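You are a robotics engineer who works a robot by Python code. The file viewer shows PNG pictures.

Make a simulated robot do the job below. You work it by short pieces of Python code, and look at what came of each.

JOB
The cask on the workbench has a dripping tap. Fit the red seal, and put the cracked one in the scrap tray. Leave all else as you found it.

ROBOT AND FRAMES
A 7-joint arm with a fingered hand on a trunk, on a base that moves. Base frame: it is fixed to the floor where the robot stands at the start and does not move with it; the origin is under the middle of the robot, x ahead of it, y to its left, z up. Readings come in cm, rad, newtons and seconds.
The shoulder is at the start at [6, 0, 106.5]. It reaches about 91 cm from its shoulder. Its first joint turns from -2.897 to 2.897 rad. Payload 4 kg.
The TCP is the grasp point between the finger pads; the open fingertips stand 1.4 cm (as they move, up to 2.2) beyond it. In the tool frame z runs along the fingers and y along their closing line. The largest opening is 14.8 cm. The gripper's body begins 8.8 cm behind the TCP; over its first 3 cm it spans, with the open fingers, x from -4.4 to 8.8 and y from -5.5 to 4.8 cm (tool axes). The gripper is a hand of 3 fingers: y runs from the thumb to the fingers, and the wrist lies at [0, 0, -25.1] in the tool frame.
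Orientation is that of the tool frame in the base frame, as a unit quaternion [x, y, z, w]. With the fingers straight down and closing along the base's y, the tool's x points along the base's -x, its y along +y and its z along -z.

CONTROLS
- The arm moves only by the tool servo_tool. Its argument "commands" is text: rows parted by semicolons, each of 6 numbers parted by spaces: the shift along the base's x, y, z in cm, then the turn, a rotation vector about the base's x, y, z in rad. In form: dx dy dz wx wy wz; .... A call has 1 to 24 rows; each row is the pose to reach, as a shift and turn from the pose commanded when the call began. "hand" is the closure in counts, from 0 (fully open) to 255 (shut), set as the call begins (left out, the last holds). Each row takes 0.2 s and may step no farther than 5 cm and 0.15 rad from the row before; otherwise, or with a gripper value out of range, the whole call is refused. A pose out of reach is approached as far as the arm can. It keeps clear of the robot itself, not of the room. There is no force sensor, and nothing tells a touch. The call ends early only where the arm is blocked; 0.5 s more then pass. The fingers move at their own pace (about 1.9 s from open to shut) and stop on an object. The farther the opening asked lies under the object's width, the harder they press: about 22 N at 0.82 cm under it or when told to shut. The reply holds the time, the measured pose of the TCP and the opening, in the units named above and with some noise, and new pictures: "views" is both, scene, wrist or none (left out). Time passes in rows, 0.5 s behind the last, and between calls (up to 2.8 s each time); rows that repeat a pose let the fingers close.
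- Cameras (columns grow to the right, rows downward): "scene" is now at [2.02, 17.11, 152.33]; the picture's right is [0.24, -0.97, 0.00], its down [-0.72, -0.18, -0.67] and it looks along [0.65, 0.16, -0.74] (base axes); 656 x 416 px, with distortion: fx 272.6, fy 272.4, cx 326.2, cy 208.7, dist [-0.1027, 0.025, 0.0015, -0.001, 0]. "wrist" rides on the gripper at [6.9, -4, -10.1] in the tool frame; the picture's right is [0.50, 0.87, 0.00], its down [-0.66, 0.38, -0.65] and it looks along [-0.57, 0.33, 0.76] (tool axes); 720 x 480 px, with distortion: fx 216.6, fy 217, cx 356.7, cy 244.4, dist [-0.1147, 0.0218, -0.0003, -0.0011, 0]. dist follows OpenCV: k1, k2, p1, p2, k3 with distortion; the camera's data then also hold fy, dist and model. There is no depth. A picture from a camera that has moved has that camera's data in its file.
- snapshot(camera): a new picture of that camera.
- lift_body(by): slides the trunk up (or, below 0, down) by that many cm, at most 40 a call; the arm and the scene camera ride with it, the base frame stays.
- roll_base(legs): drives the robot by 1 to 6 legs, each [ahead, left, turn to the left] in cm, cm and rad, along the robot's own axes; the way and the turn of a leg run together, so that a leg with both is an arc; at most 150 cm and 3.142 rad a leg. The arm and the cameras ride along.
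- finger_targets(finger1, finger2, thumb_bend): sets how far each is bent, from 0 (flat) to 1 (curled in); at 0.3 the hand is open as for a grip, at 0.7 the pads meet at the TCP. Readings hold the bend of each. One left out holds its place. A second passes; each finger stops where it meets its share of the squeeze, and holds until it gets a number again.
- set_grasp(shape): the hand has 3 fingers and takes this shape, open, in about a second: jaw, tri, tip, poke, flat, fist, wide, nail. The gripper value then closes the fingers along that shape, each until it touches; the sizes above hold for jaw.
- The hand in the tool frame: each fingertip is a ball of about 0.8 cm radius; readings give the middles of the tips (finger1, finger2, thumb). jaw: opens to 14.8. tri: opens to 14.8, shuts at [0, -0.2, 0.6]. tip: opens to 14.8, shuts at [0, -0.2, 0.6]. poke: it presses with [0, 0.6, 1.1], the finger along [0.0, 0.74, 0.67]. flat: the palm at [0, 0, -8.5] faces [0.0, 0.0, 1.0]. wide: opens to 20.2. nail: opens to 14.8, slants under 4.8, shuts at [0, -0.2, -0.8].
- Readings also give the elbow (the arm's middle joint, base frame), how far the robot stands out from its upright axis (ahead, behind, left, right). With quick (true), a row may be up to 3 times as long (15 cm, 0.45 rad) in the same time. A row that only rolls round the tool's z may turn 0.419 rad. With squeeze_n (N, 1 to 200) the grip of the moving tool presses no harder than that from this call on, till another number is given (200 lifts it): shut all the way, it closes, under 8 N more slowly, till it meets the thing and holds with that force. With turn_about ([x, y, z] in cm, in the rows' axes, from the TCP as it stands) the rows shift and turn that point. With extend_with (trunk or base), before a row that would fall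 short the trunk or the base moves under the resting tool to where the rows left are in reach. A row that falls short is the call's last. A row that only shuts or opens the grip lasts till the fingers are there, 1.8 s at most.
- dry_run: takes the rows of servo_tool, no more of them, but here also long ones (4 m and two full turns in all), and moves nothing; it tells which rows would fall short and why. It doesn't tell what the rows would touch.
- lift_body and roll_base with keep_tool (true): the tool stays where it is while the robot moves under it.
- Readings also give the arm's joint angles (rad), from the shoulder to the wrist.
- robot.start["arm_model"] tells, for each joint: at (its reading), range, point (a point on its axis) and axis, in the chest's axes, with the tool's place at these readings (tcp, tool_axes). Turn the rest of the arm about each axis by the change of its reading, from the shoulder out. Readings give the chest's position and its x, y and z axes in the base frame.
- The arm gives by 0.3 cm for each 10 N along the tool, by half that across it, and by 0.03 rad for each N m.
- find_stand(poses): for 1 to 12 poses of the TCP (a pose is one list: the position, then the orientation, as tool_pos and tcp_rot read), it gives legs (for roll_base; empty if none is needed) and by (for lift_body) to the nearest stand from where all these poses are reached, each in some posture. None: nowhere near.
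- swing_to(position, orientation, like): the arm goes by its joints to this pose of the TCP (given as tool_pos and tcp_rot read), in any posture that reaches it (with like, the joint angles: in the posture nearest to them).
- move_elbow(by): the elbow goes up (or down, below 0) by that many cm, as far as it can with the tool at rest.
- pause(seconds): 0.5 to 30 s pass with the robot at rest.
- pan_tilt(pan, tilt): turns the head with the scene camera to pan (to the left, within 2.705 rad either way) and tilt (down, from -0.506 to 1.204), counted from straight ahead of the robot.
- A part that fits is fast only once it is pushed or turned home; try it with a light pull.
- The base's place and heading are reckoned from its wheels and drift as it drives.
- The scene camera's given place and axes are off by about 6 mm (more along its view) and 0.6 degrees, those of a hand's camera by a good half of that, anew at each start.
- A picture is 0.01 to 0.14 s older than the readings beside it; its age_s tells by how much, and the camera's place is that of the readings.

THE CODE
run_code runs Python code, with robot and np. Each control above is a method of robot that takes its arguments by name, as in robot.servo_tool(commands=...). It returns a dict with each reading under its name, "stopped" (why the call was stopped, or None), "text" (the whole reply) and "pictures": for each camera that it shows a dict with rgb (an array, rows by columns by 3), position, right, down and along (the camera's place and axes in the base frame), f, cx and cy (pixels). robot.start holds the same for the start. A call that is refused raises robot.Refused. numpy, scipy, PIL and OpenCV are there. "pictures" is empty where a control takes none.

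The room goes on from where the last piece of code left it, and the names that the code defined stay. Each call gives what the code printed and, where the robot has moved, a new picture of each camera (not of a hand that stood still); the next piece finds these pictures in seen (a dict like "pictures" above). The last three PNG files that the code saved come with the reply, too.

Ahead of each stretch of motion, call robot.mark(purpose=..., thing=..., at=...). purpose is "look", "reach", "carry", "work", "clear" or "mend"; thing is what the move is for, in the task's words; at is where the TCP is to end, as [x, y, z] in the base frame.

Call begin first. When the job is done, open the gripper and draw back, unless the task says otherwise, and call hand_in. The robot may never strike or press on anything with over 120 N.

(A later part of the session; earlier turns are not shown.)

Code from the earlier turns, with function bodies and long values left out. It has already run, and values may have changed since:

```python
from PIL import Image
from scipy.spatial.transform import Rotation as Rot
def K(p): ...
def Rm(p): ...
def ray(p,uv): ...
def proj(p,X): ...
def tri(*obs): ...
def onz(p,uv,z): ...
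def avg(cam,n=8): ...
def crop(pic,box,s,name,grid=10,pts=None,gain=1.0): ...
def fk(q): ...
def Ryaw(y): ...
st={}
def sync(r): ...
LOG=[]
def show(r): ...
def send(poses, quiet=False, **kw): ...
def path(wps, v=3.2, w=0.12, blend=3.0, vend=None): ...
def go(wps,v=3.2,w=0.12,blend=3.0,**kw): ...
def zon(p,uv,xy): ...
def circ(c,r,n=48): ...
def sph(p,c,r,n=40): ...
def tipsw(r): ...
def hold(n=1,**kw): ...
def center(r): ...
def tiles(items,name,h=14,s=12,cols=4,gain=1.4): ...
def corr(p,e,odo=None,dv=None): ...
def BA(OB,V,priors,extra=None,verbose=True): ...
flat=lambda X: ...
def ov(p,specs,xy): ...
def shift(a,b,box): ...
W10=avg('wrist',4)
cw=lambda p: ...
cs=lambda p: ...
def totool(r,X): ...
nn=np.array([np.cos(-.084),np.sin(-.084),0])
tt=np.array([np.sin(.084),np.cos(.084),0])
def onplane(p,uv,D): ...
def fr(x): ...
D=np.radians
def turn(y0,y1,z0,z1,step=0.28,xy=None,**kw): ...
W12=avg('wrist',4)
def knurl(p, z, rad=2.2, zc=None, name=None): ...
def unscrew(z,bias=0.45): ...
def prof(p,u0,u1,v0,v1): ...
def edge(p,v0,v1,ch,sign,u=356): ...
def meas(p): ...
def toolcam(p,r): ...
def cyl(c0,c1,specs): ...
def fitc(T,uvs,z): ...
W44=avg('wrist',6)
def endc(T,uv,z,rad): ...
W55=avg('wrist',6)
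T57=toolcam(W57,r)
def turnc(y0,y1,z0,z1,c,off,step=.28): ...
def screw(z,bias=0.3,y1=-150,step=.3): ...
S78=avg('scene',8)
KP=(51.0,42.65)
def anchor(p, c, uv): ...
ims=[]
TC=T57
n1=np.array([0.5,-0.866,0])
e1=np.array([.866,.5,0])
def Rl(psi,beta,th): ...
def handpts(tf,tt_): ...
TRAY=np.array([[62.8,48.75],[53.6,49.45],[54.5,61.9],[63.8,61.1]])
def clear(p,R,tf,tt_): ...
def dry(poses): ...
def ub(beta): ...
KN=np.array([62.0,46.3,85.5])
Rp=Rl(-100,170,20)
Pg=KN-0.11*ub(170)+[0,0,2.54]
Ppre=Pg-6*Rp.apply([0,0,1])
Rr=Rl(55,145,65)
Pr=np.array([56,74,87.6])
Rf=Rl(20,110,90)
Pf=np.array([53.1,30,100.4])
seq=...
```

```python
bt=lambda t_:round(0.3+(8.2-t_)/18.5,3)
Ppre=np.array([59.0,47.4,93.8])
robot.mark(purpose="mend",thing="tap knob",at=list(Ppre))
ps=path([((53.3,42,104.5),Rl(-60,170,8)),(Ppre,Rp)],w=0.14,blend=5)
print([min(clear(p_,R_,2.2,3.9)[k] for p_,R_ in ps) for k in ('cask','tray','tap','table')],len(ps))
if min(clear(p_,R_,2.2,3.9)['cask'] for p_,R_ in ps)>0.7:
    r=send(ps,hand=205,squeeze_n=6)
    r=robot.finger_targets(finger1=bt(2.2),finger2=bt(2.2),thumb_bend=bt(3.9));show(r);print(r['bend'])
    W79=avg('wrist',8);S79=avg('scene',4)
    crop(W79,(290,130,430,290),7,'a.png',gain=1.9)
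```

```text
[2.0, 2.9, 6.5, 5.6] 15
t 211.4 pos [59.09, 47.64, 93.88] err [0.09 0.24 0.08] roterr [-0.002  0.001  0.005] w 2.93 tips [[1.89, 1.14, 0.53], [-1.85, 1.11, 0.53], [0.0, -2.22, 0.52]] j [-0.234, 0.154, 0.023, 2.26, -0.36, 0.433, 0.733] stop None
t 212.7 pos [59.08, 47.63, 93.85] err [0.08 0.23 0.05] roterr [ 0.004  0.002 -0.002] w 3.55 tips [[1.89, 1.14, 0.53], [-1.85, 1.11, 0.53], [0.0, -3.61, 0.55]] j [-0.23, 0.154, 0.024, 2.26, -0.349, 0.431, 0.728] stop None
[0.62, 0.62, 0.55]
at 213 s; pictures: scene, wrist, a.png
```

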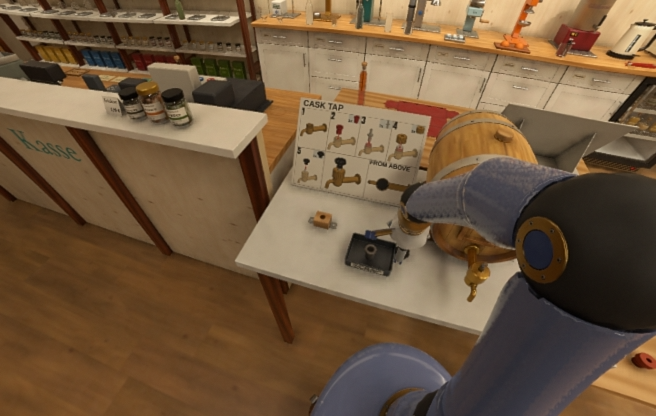

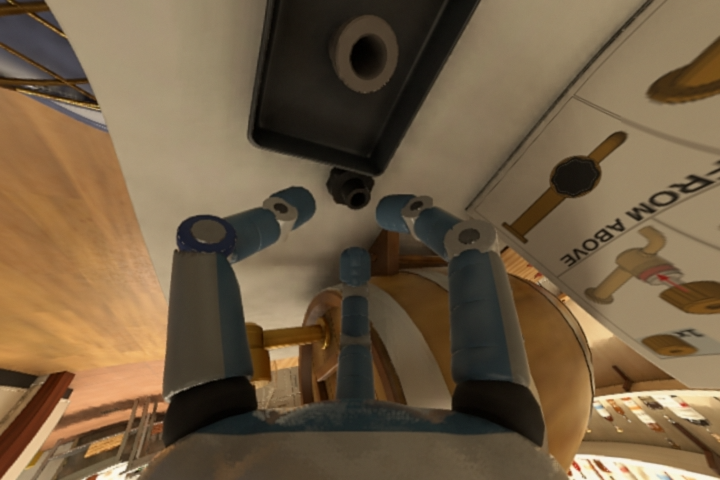

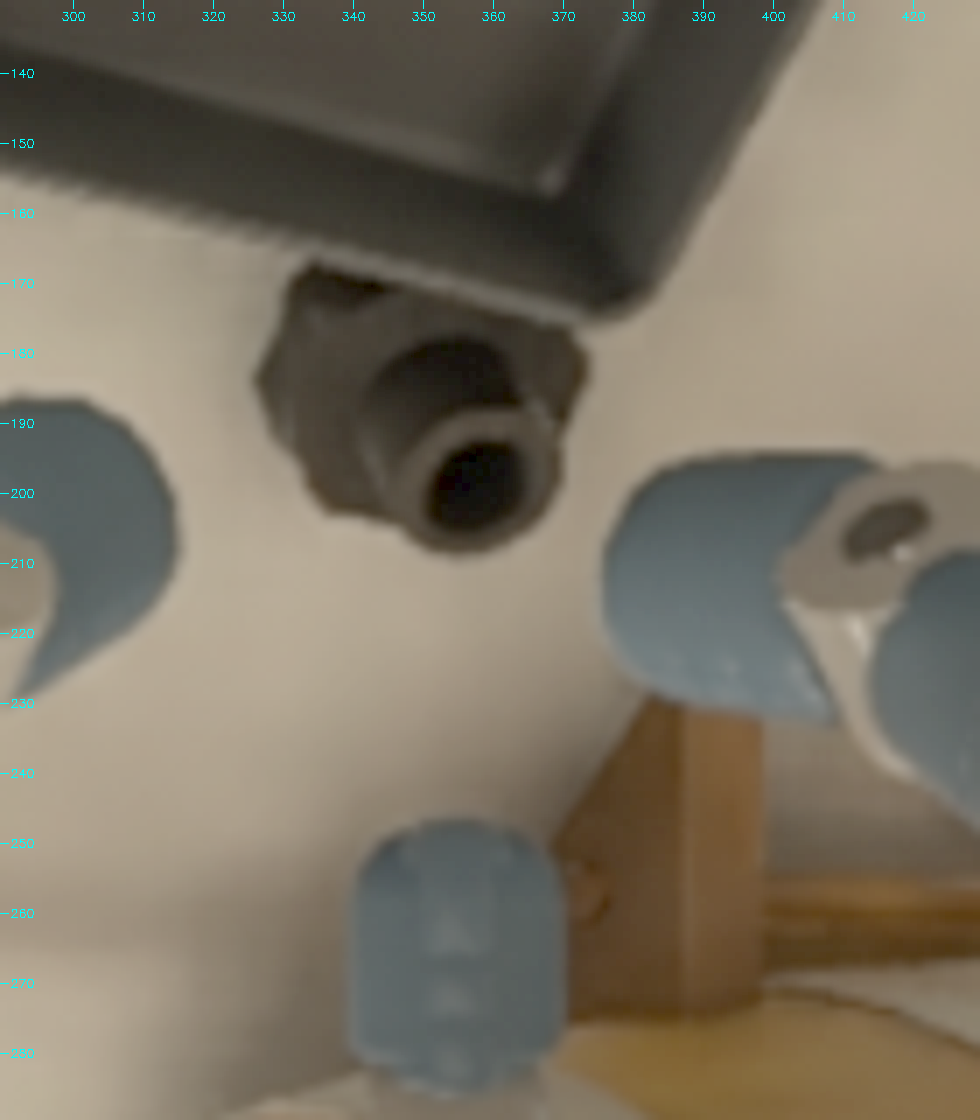

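```python
p=cw(W79)
for z in (88.3,88.5,88.7): print(z,fitc(p,[(346.3,199),(369.7,196),(358,188),(355.5,208.6)],z),onz(p,(357.5,198.8),z))
print('lobes',fitc(p,[(325.8,184),(373.8,182.5),(336,202.8),(333,166.8)],86.4))
print('wall',[onz(p,uv,88.4) for uv in [(333,166),(372,176),(380,174),(384,169),(255,146)]])
print(tri((p,(357.5,198.8)),(cs(S78),(403.6,246.7))))
c=fitc(p,[(346.3,199),(369.7,196),(358,188),(355.5,208.6)],88.5)[0]
crop(W79,(315,155,390,220),13,'a.png',gain=2.0,pts=ov(p,[(88.5,1.0),(88.5,.62),(86.9,1.0),(86.9,1.8),(86.6,2.05),(85.8,2.05)],c))
```

```text
88.3 (array([61.67, 46.39]), np.float64(1.056)) [61.63 46.36 88.3 ]
88.5 (array([61.55, 46.53]), np.float64(1.041)) [61.51 46.5  88.5 ]
88.7 (array([61.42, 46.66]), np.float64(1.025)) [61.39 46.63 88.7 ]
lobes (array([61.46, 46.6 ]), np.float64(2.298))
wall [array([58.64, 48.9 , 88.4 ]), array([61.94, 48.69, 88.4 ]), array([62.53, 48.99, 88.4 ]), array([62.67, 49.46, 88.4 ]), array([53.51, 49.33, 88.4 ])]
(array([61.55, 46.58, 88.8 ]), [0.2, 0.2])
at 213 s; pictures: a.png
```

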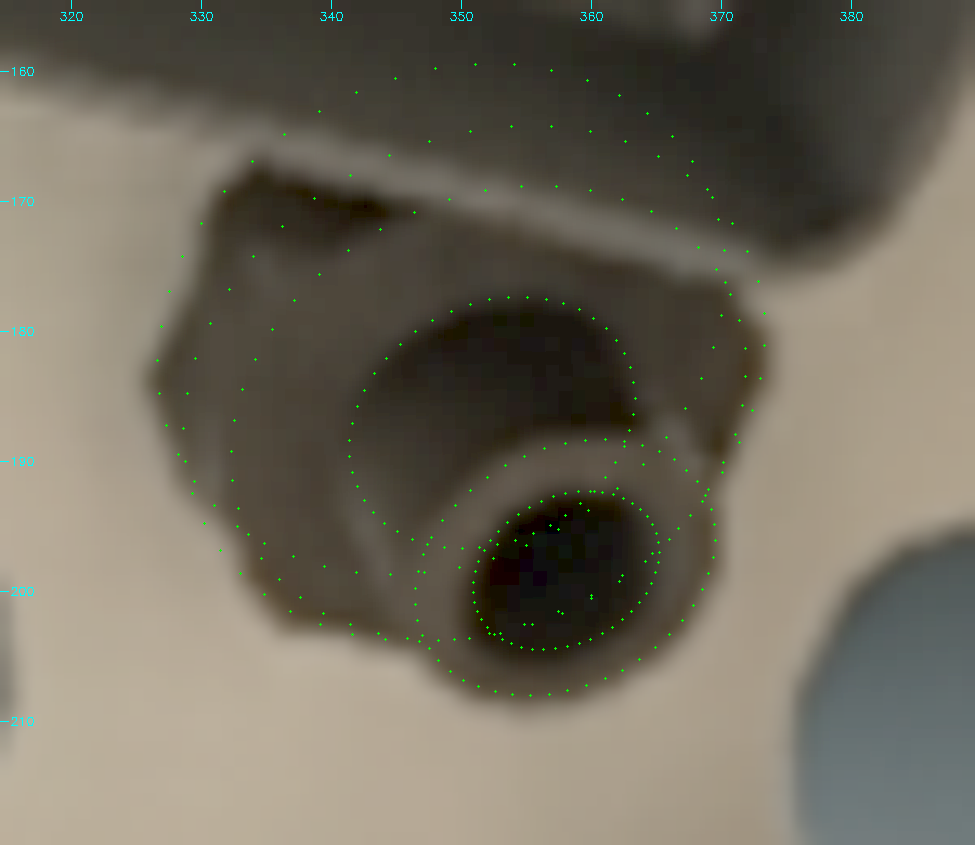

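```python
TRAY=np.array([[62.55,48.75],[53.5,49.35],[54.4,61.9],[63.6,61.1]])
KN=np.array([61.5,46.55,85.45])
for b in (170,166,162):
    R_=Rl(b-270,b,20);P_=KN-0.11*ub(b)+[0,0,2.58];print(b,clear(P_,R_,2.2,3.6),clear(P_+[0,0,1],R_,2.2,3.6),clear(P_+[0,0,2.5],R_,2.2,3.6))
BP=166;Rp=Rl(BP-270,BP,20);Pg=KN-0.11*ub(BP)+[0,0,2.58]-[0.08,0.22,0.08]
robot.mark(purpose="mend",thing="tap knob",at=list(Pg))
ps=path([(Pg+[0,0,2.8],Rp),(Pg+[0,0,1.0],Rp)],v=2,blend=1.5)
print([min(clear(p_+[.08,.22,0],R_,2.2,3.6)[k] for p_,R_ in ps) for k in ('cask','tray','table')])
r=send(ps)
W80=avg('wrist',6)
p=cw(W80)
crop(W80,(290,150,420,290),7,'a.png',gain=2.0,pts=ov(p,[(88.45,1.04),(86.5,2.05)],KN[:2]))
print(tipsw(r).round(2))
```

```text
170 {'table': -0.1, 'cask': 1.6, 'tray': -0.1, 'block': 16.8, 'tap': 11.4} {'table': 0.9, 'cask': 1.1, 'tray': 0.1, 'block': 17.3, 'tap': 11.5} {'table': 2.4, 'cask': 0.6, 'tray': 1.1, 'block': 18.0, 'tap': 11.5}
166 {'table': -0.1, 'cask': 1.7, 'tray': 0.0, 'block': 16.2, 'tap': 11.3} {'table': 0.9, 'cask': 1.3, 'tray': 0.2, 'block': 16.7, 'tap': 11.3} {'table': 2.4, 'cask': 0.7, 'tray': 0.9, 'block': 17.5, 'tap': 11.3}
162 {'table': -0.1, 'cask': 1.9, 'tray': -0.2, 'block': 15.6, 'tap': 11.2} {'table': 0.9, 'cask': 1.4, 'tray': 0.0, 'block': 16.1, 'tap': 11.2} {'table': 2.4, 'cask': 0.8, 'tray': 0.7, 'block': 16.9, 'tap': 11.2}
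[0.7, 0.2, 0.8]
t 214.2 pos [61.46, 46.36, 89.12] err [-0.07  0.06  0.17] roterr [ 0.005 -0.001  0.001] w 3.86 tips [[1.89, 1.14, 0.53], [-1.85, 1.11, 0.53], [0.05, -3.86, 0.62]] j [-0.271, 0.319, -0.061, 2.225, -0.436, 0.307, 0.86] stop None
[[63.13 47.89 89.02]
 [62.2  44.27 88.99]
 [58.16 47.24 87.22]]
at 214 s; pictures: scene, wrist, a.png
```

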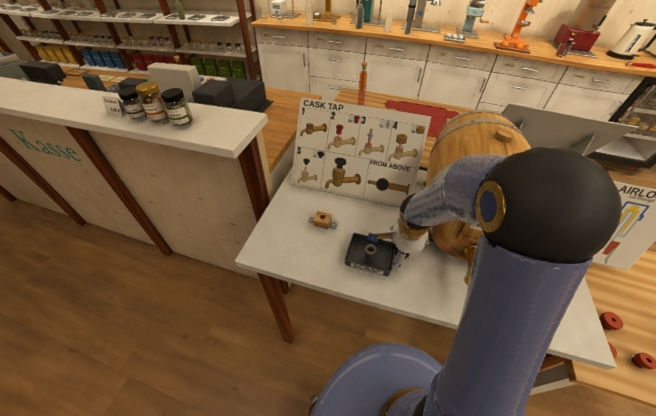

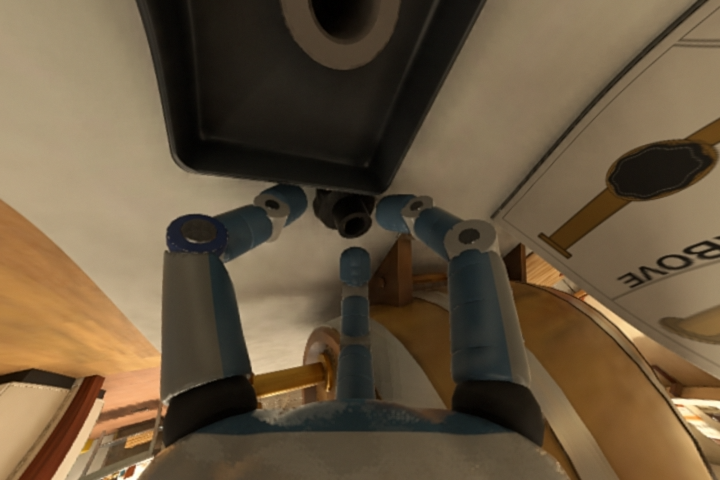

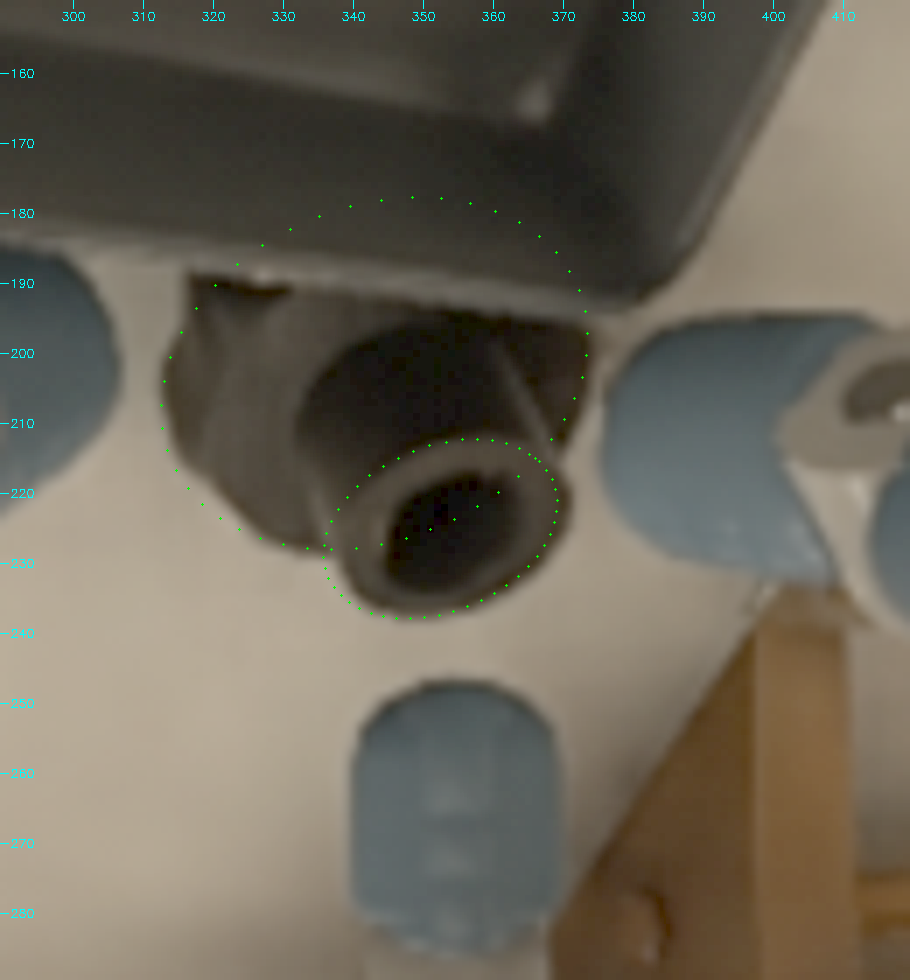

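```python
Pg=Pg+[0.17,0.12,0];Pg[2]=87.95
r=send([(Pg+[0,0,dz],Rp) for dz in (0.65,0.2,0)])
print(tipsw(r).round(2))
W81=avg('wrist',4)
r=robot.finger_targets(finger1=bt(1.5),finger2=bt(1.5),thumb_bend=bt(2.4));show(r);print(r['bend'],tipsw(r).round(2))
W82=avg('wrist',6)
crop(W81,(290,160,420,290),6,'a.png',gain=2.0)
crop(W82,(290,160,420,290),6,'b.png',gain=2.0)
```

```text
t 215.2 pos [61.73, 46.55, 88.09] err [0.03 0.13 0.14] roterr [ 0.006 -0.001 -0.002] w 3.98 tips [[2.03, 1.11, 0.49], [-1.85, 1.11, 0.53], [0.05, -3.86, 0.62]] j [-0.29, 0.346, -0.08, 2.224, -0.452, 0.283, 0.883] stop None
[[63.4  48.22 88.02]
 [62.47 44.46 87.96]
 [58.43 47.44 86.19]]
t 216.5 pos [61.72, 46.54, 88.07] err [0.02 0.12 0.12] roterr [ 0.005 -0.001  0.001] w 2.83 tips [[1.86, 1.09, 0.59], [-1.43, 0.84, 0.59], [0.06, -2.83, 0.59]] j [-0.29, 0.347, -0.079, 2.224, -0.452, 0.283, 0.883] stop None
[0.63, 0.65, 0.6] [[63.36 48.05 87.9 ]
 [62.34 44.91 87.79]
 [59.35 47.2  86.55]]
at 216 s; pictures: scene, wrist, a.png, b.png
```

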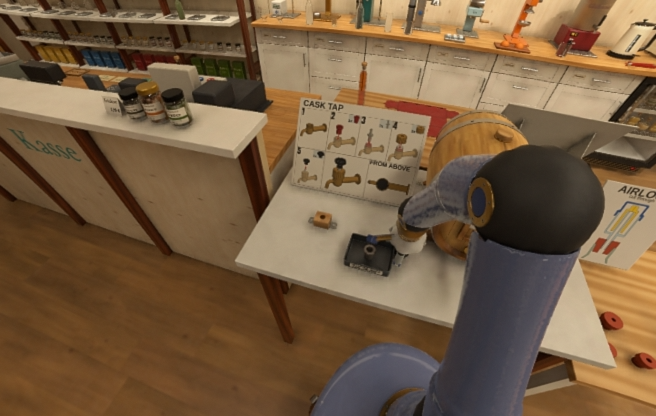

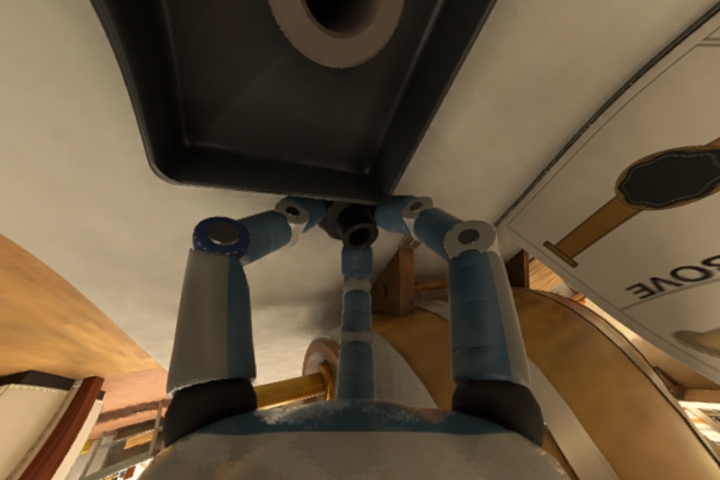

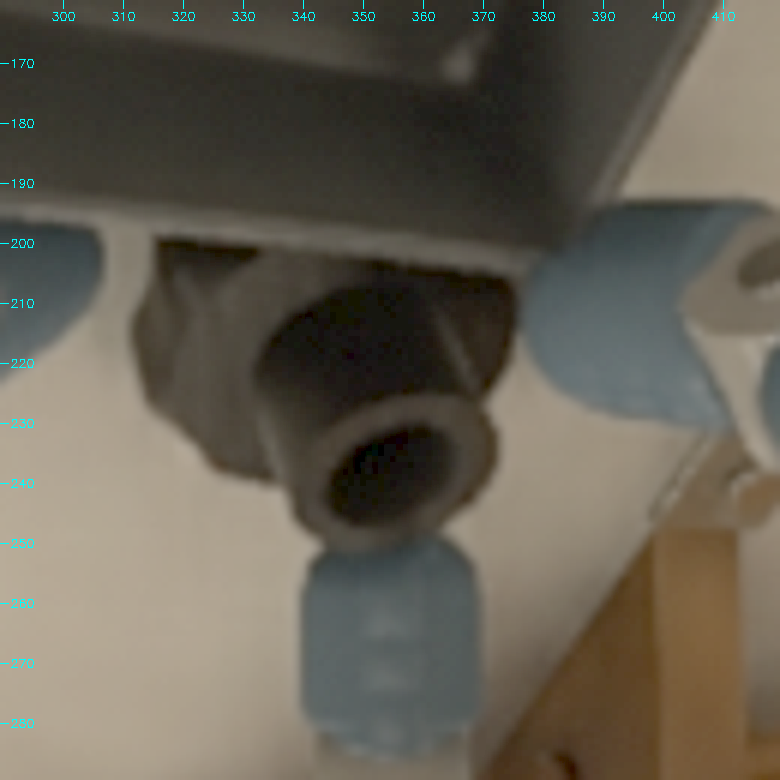

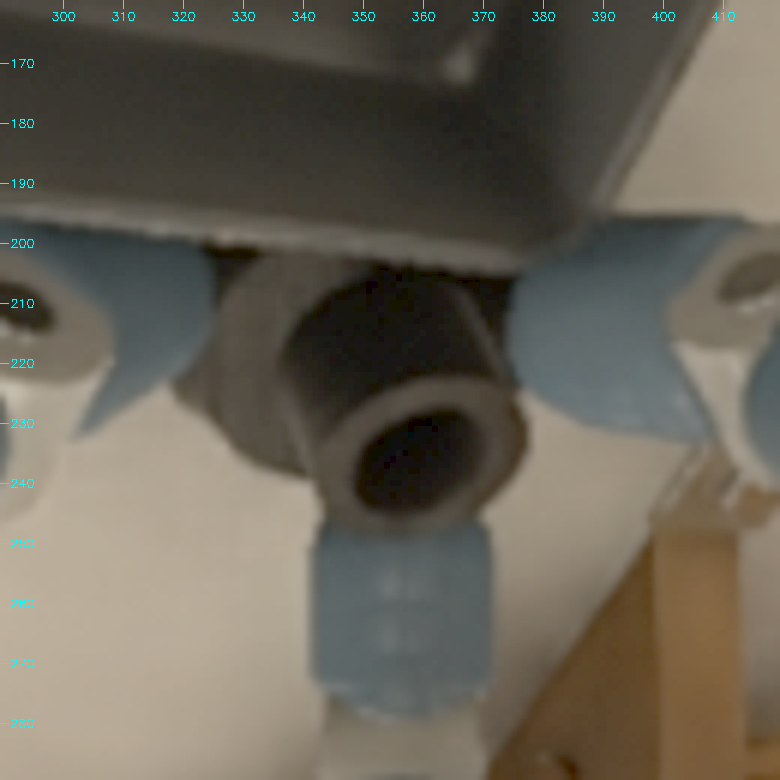

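```python
def neck(p,uv,z=88.45): return onz(cw(p),uv,z)
print(neck(W81,(354.8,238.5)),neck(W82,(359.3,236)))
r=robot.finger_targets(finger1=bt(1.4));show(r);print(r['bend'],tipsw(r).round(2))
W83=avg('wrist',6)
print(shift(W82,W83,(342,222,376,248)),shift(W82,W83,(350,160,385,195)),shift(W82,W83,(380,205,420,232)))
crop(W83,(290,160,420,290),6,'b.png',gain=2.0)
```

```text
[61.53 46.55 88.45] [61.73 46.76 88.45]
t 217.4 pos [61.72, 46.55, 88.13] err [0.02 0.13 0.18] roterr [ 0.005 -0.001  0.001] w 2.33 tips [[1.82, 1.08, 0.71], [-1.4, 0.67, 0.64], [0.03, -2.3, 0.58]] j [-0.288, 0.346, -0.077, 2.224, -0.45, 0.284, 0.881] stop None
[0.63, 0.66, 0.62] [[63.38 48.01 87.84]
 [62.21 44.99 87.75]
 [59.82 47.06 86.8 ]]
(array([ 2.75, -1.25]), 0.859) (array([ 0.75, -1.75]), 0.973) (array([-2.25, -0.25]), 0.875)
at 217 s; pictures: scene, wrist, b.png
```

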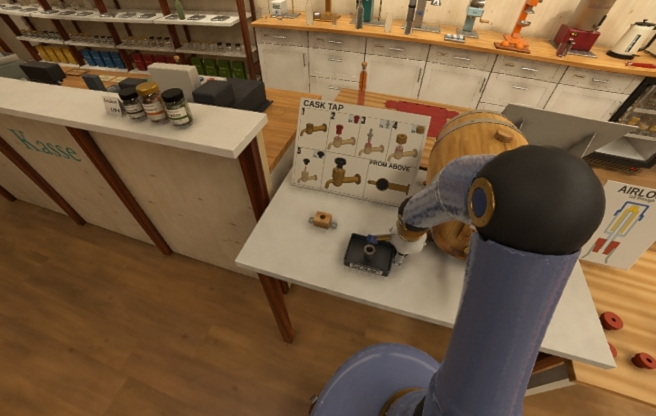

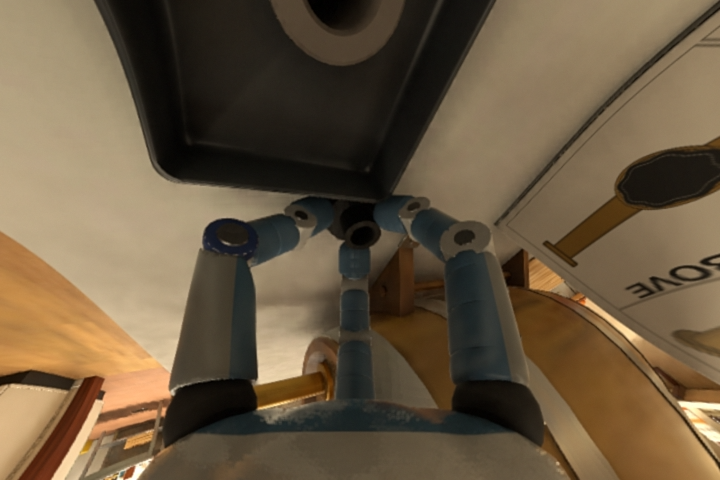

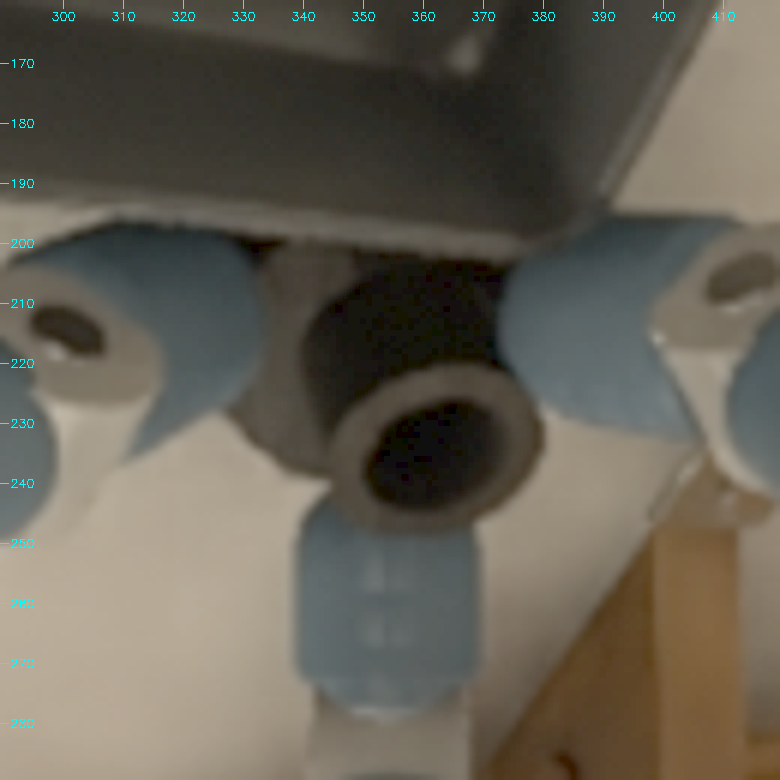

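```python
W84=avg('wrist',12);p=cw(W84)
c=neck(W84,(362.3,234.8));print(c)
pts=np.vstack([ov(p,[(88.45,1.04),(86.85,1.04),(86.55,2.05)],c[:2])]+[sph(p,x,.8) for x in tipsw(r)])
crop(W84,(300,185,400,265),11,'a.png',gain=2.3,pts=pts)
crop(W84,(300,185,400,265),11,'b.png',gain=2.3)
crop(W81,(300,185,400,265),11,'c.png',gain=2.3,pts=ov(cw(W81),[(88.45,1.04),(86.85,1.04),(86.55,2.05)],(61.53,46.55)))
```

```text
[61.92 46.8  88.45]
at 217 s; pictures: a.png, b.png, c.png
```

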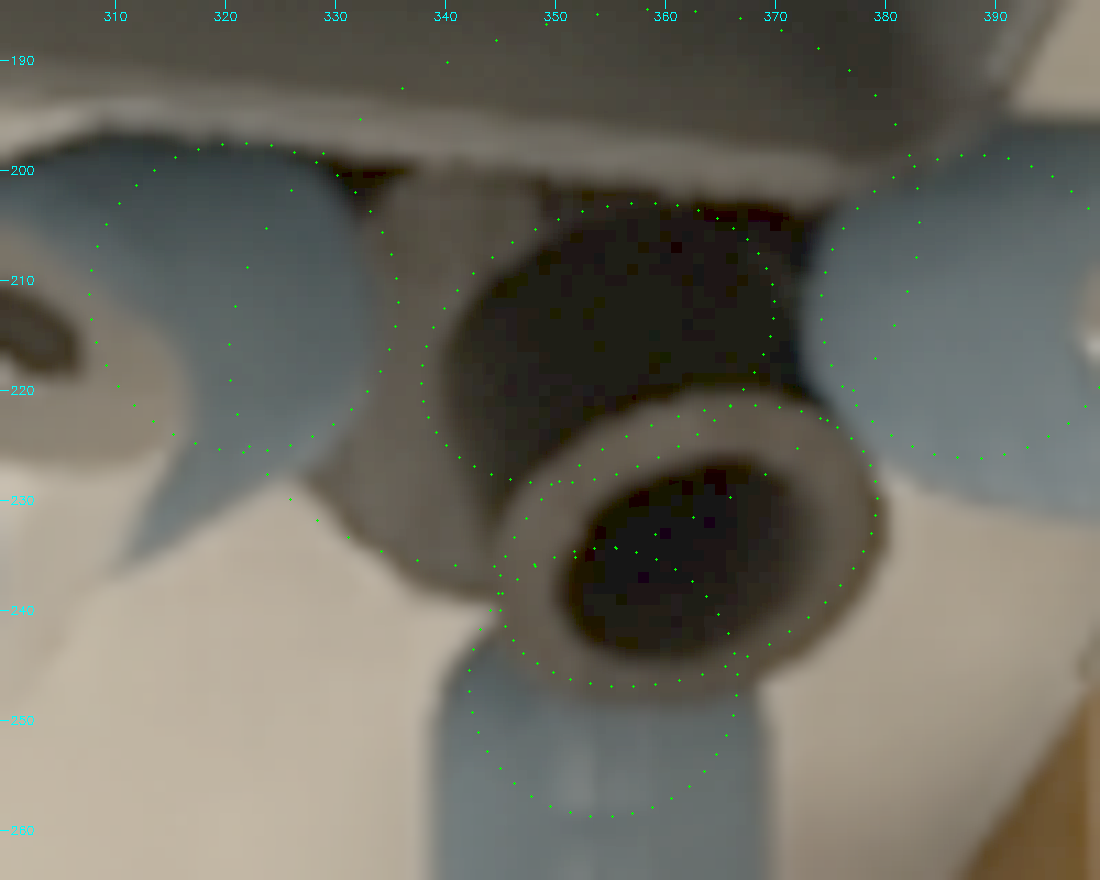

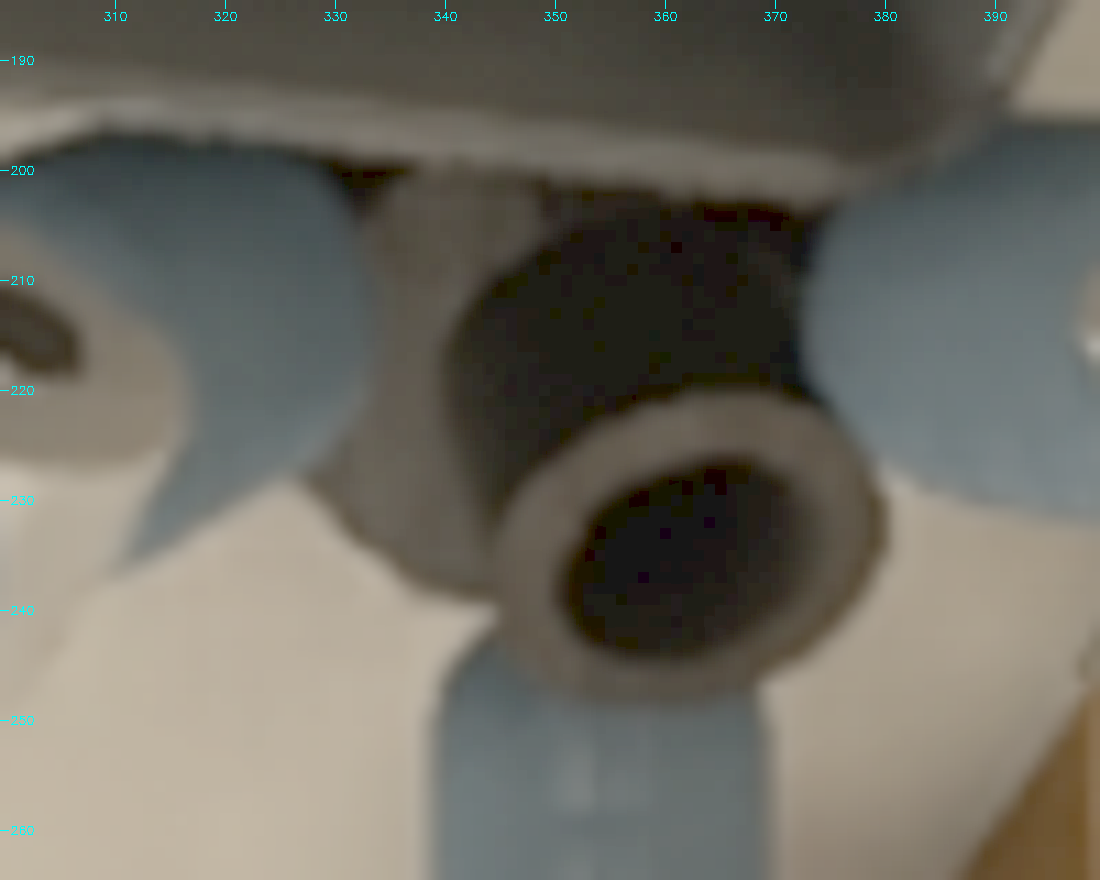

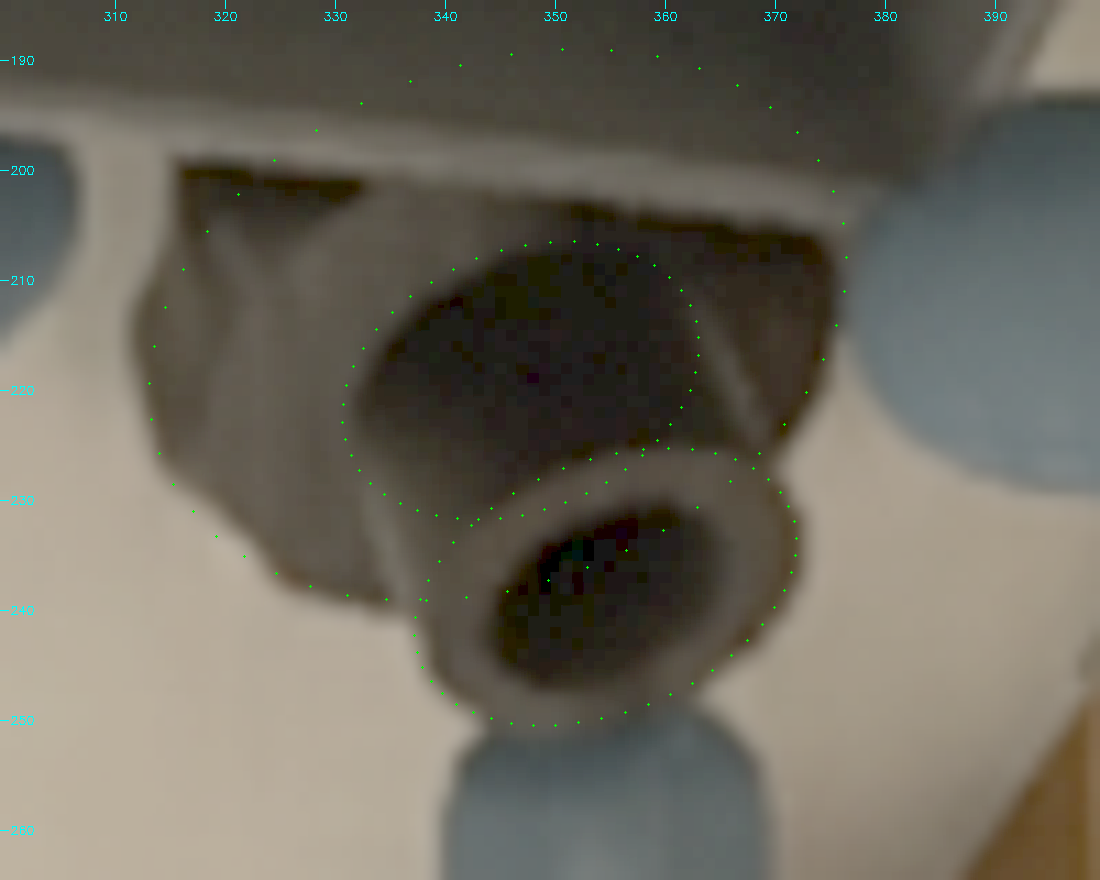

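```python
KN=np.array([61.9,46.75,85.45]);TRAY=np.array([[62.55,48.87],[53.5,49.35],[54.4,61.9],[63.6,61.2]])
for th in (6,8,10,12):
  for b in (166,140):
    R_=Rl(-104,b,th);P_=KN+[0,0,2.33]-0.6*R_.apply([0,0,1]);print(th,b,P_.round(2),clear(P_,R_,2.4,2.4),clear(P_+[-.8,-.2,2],R_,1.6,1.6)['cask'],clear(P_+[-2.5,0,4],R_,1.6,1.6)['cask'])
```

```text
6 166 [61.84 46.77 88.38] {'table': 1.2, 'cask': 0.7, 'tray': 0.3, 'block': 16.4, 'tap': 12.0} 0.4 1.2
6 140 [61.85 46.79 88.38] {'table': 1.2, 'cask': 1.0, 'tray': 0.3, 'block': 15.8, 'tap': 12.3} 0.7 1.2
8 166 [61.82 46.77 88.37] {'table': 1.1, 'cask': 0.9, 'tray': 0.3, 'block': 16.3, 'tap': 11.9} 0.6 1.4
8 140 [61.84 46.8  88.37] {'table': 1.1, 'cask': 1.2, 'tray': 0.3, 'block': 15.5, 'tap': 12.3} 0.9 1.4
10 166 [61.8  46.78 88.37] {'table': 1.0, 'cask': 1.0, 'tray': 0.3, 'block': 16.3, 'tap': 11.9} 0.8 1.5
10 140 [61.82 46.82 88.37] {'table': 1.1, 'cask': 1.4, 'tray': 0.3, 'block': 15.3, 'tap': 12.3} 1.1 1.6
12 166 [61.78 46.78 88.37] {'table': 0.9, 'cask': 1.1, 'tray': 0.3, 'block': 16.2, 'tap': 11.8} 0.9 1.7
12 140 [61.8  46.83 88.37] {'table': 1.0, 'cask': 1.5, 'tray': 0.3, 'block': 15.1, 'tap': 12.3} 1.3 1.8
at 217 s; pictures: none, as the robot has not moved
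```

```python
print(st)
Wn=robot.snapshot(camera='wrist'); Sn=robot.snapshot(camera='scene')
print(Wn['text'])
```

```text
{'p': array([61.69673253, 46.42338859, 87.95      ]), 'R': Rotation.from_matrix(array([[ 0.2419219 ,  0.91177973,  0.33186068],
                            [ 0.97029573, -0.22733222, -0.08274216],
                            [ 0.        ,  0.34202014, -0.93969262]]))}
taken
at 217 s; pictures: none, as the robot has not moved
```

```python
W85=avg('wrist',6);S85=avg('scene',6)
crop(W85,(200,90,520,400),3,'a.png',grid=20,gain=1.6)
crop(S85,(0,0,656,416),2,'b.png',grid=50)
print(LOG[-1])
```

```text
{'stopped': None, 'text': "time_s: 215.2\ntool_pos: [61.73, 46.55, 88.09]\ntcp_rot: [0.777, 0.605, 0.109, 0.135]\ngripper_width: 3.98\nshape: fingers\nbend: [0.61, 0.62, 0.53]\nfingertips: [[2.03, 1.11, 0.49], [-1.85, 1.11, 0.53], [0.05, -3.86, 0.62]]\njoint angles: [-0.29, 0.346, -0.08, 2.224, -0.452, 0.283, 0.883]\nelbow: [33.05, 44.9, 136.7]\njoints allow a turn about the tool's z of: [3.665, -4.538]\ntrunk travel left (down, up): [-50.0, 9.0]\nrobot x, y, heading: [12.39, 40.77, 0.006]\nstands out: [52.7, 33.4, 34.0, 29.3]\nchest position: [12.87, 40.71, 106.44]\nchest axes: [[1.0, 0.0013, -0.0001], [-0.0013, 1.0, 0.0], [0.0001, 0.0, 1.0]]\nhead pan, tilt: [0.244, 0.838]", 'time_s': 215.2, 'tool_pos': [61.73, 46.55, 88.09], 'tcp_rot': [0.777, 0.605, 0.109, 0.135], 'gripper_width': 3.98, 'shape': 'fingers', 'bend': [0.61, 0.62, 0.53], 'fingertips': [[2.03, 1.11, 0.49], [-1.85, 1.11, 0.53], [0.05, -3.86, 0.62]], 'joint angles': [-0.29, 0.346, -0.08, 2.224, -0.452, 0.283, 0.883], 'elbow': [33.05, 44.9, 136.7], "joints allow a turn about the tool's z of": [3.665, -4.538], 'trunk travel left (down, up)': [-50.0, 9.0], 'robot x, y, heading': [12.39, 40.77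, 0.006], 'stands out': [52.7, 33.4, 34.0, 29.3], 'chest position': [12.87, 40.71, 106.44], 'chest axes': [[1.0, 0.0013, -0.0001], [-0.0013, 1.0, 0.0], [0.0001, 0.0, 1.0]], 'head pan, tilt': [0.244, 0.838]}
at 217 s; pictures: a.png, b.png
```

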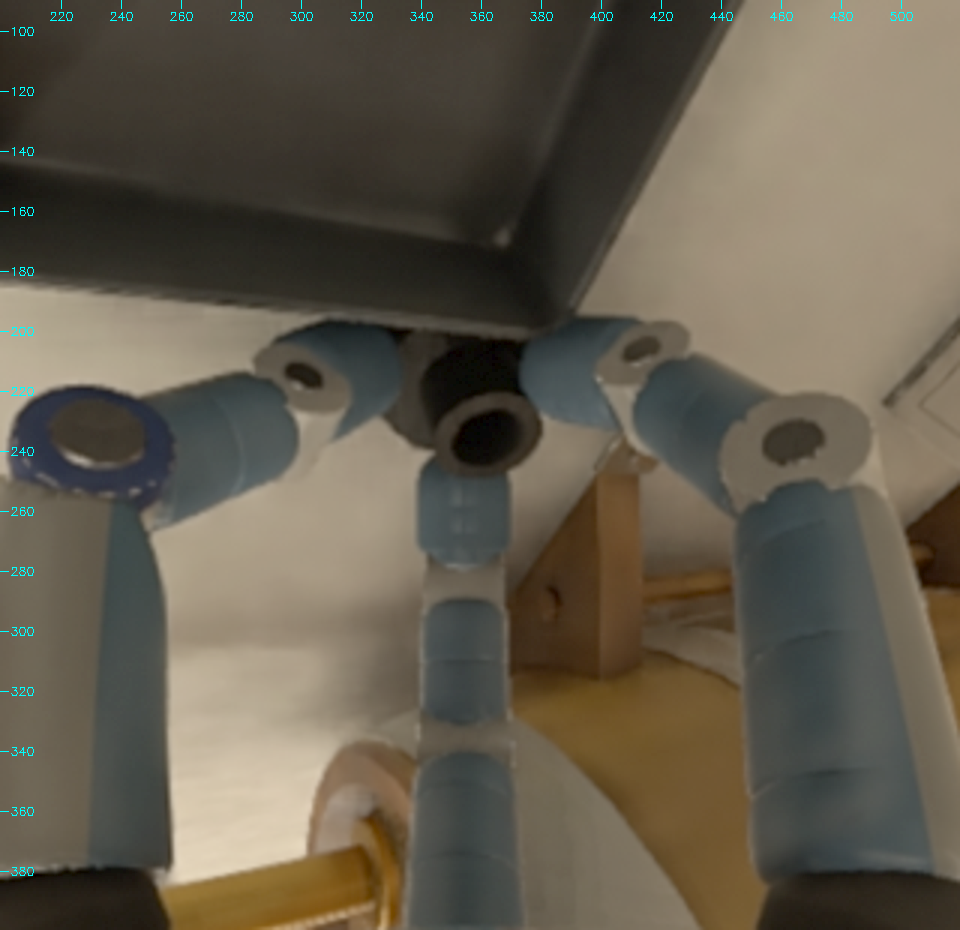

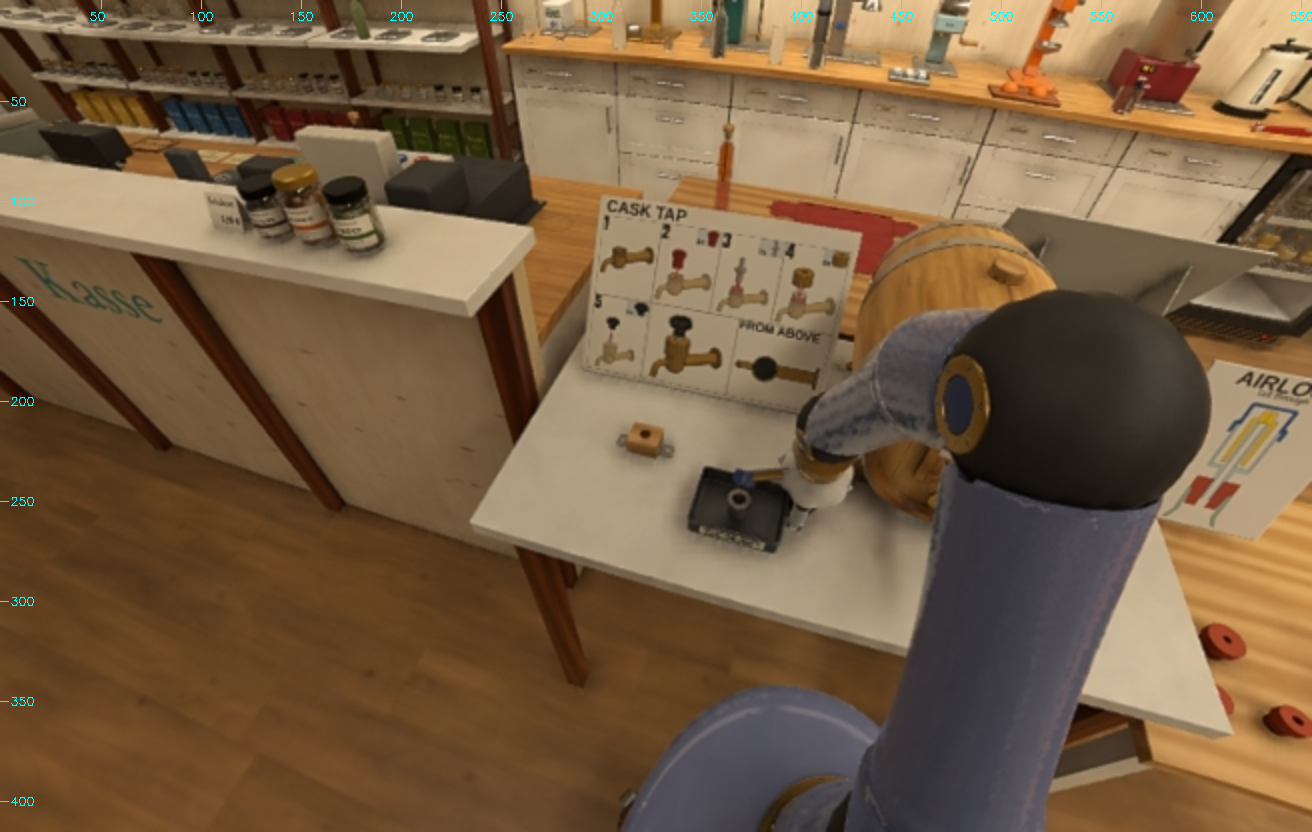

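```python
pc=np.array([61.84,46.80,88.37])-np.array([.02,.13,.14]);Rc=Rl(-104,140,8)
ps=path([(pc,Rc)],v=1.0,w=0.07)
for p,R in ps: print(p.round(2),clear(p+[.02,.13,.14],R,2.45,2.45))
robot.mark(purpose='mend',thing='tap knob',at=[61.84,46.8,88.37])
r=send(ps,hand=198)
print(center(r),tipsw(r).round(2))
W86=avg('wrist',6)
crop(W86,(270,150,450,310),5,'a.png',grid=10,gain=1.8,pts=ov(cw(W86),[(88.45,1.04),(86.85,2.0)],(61.9,46.78)))
```

```text
[61.7  46.44 87.97] {'table': 0.4, 'cask': 1.5, 'tray': 0.3, 'block': 16.1, 'tap': 11.3}
[61.73 46.49 88.02] {'table': 0.5, 'cask': 1.4, 'tray': 0.3, 'block': 16.0, 'tap': 11.5}
[61.76 46.55 88.09] {'table': 0.7, 'cask': 1.3, 'tray': 0.3, 'block': 15.8, 'tap': 11.8}
[61.79 46.61 88.16] {'table': 0.9, 'cask': 1.2, 'tray': 0.3, 'block': 15.7, 'tap': 12.0}
[61.81 46.65 88.21] {'table': 1.1, 'cask': 1.2, 'tray': 0.3, 'block': 15.6, 'tap': 12.2}
[61.82 46.67 88.23] {'table': 1.1, 'cask': 1.2, 'tray': 0.3, 'block': 15.5, 'tap': 12.2}
t 219.0 pos [61.79, 46.78, 88.44] err [-0.03  0.11  0.21] roterr [0.001 0.002 0.003] w 3.42 tips [[2.2, 1.32, 0.66], [-2.04, 1.2, 0.66], [0.05, -2.5, 0.57]] j [-0.122, 0.436, 0.094, 2.002, -0.25, 0.635, 0.646] stop None
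(array([ 0.12, -0.02]), np.float64(1.68), array([61.86, 46.84, 87.81])) [[63.67 48.54 87.81]
 [62.52 44.47 88.06]
 [59.45 47.36 87.57]]
at 219 s; pictures: scene, wrist, a.png
```

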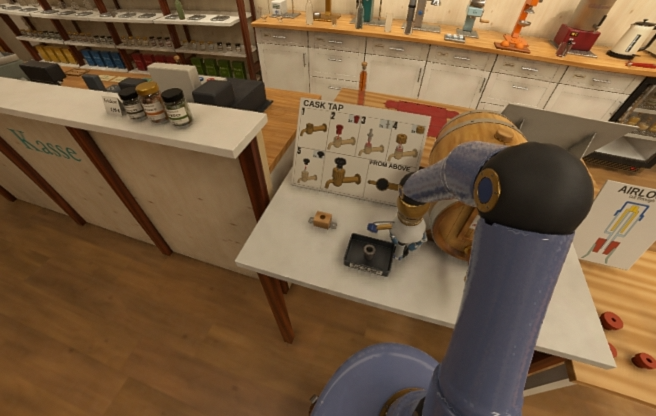

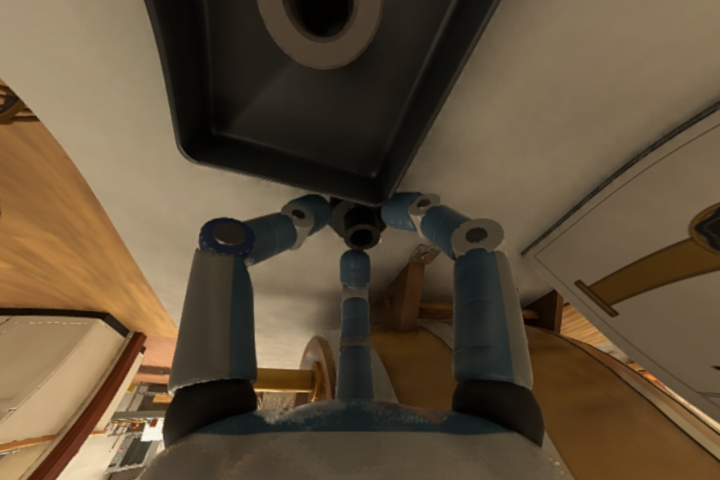

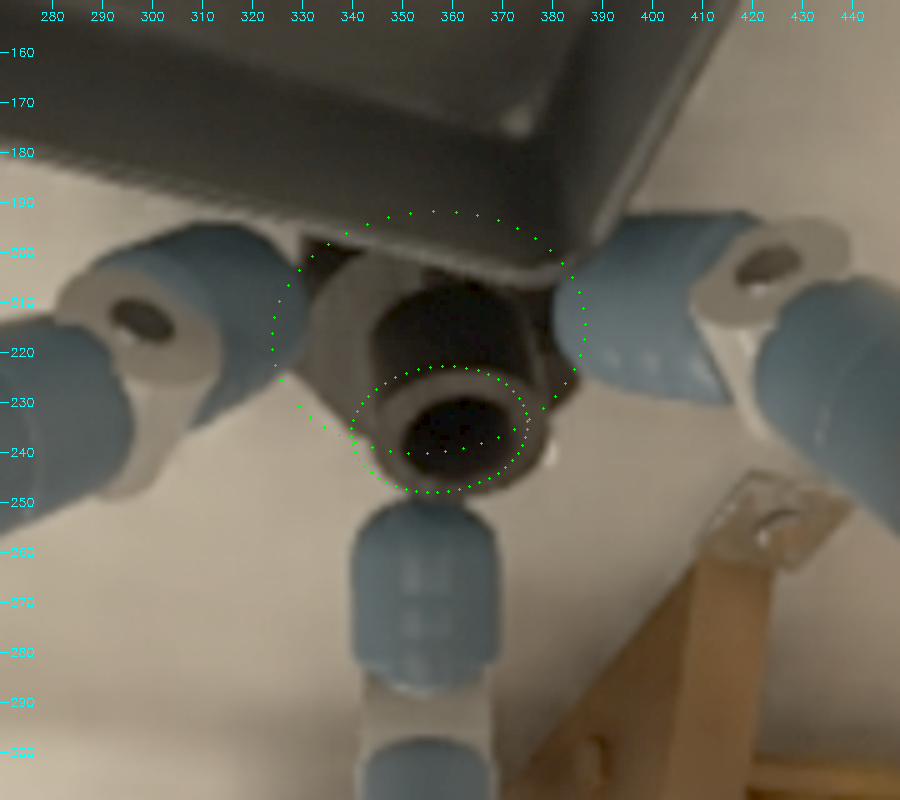

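```python
print(neck(W86,(361.5,236.5)))
r=hold(1,hand=255,squeeze_n=8)
print(center(r),tipsw(r).round(2))
W87=avg('wrist',6)
crop(W87,(270,150,450,310),5,'a.png',grid=10,gain=1.8,pts=ov(cw(W87),[(88.45,1.04),(86.85,2.0)],(61.9,46.78)))
```

```text
[62.14 46.8  88.45]
t 220.6 pos [61.81, 46.78, 88.45] err [-0.01  0.11  0.22] roterr [ 0.003  0.001 -0.   ] w 1.63 tips [[1.4, 0.85, 0.58], [-1.56, 0.69, 0.52], [0.0, -1.29, 0.51]] j [-0.122, 0.436, 0.094, 2.004, -0.25, 0.634, 0.646] stop None
(array([-0.05,  0.27]), np.float64(0.76), array([62.12, 46.62, 87.96])) [[63.03 47.88 87.9 ]
 [62.15 45.06 88.11]
 [60.62 47.04 87.79]]
at 221 s; pictures: scene, wrist, a.png
```

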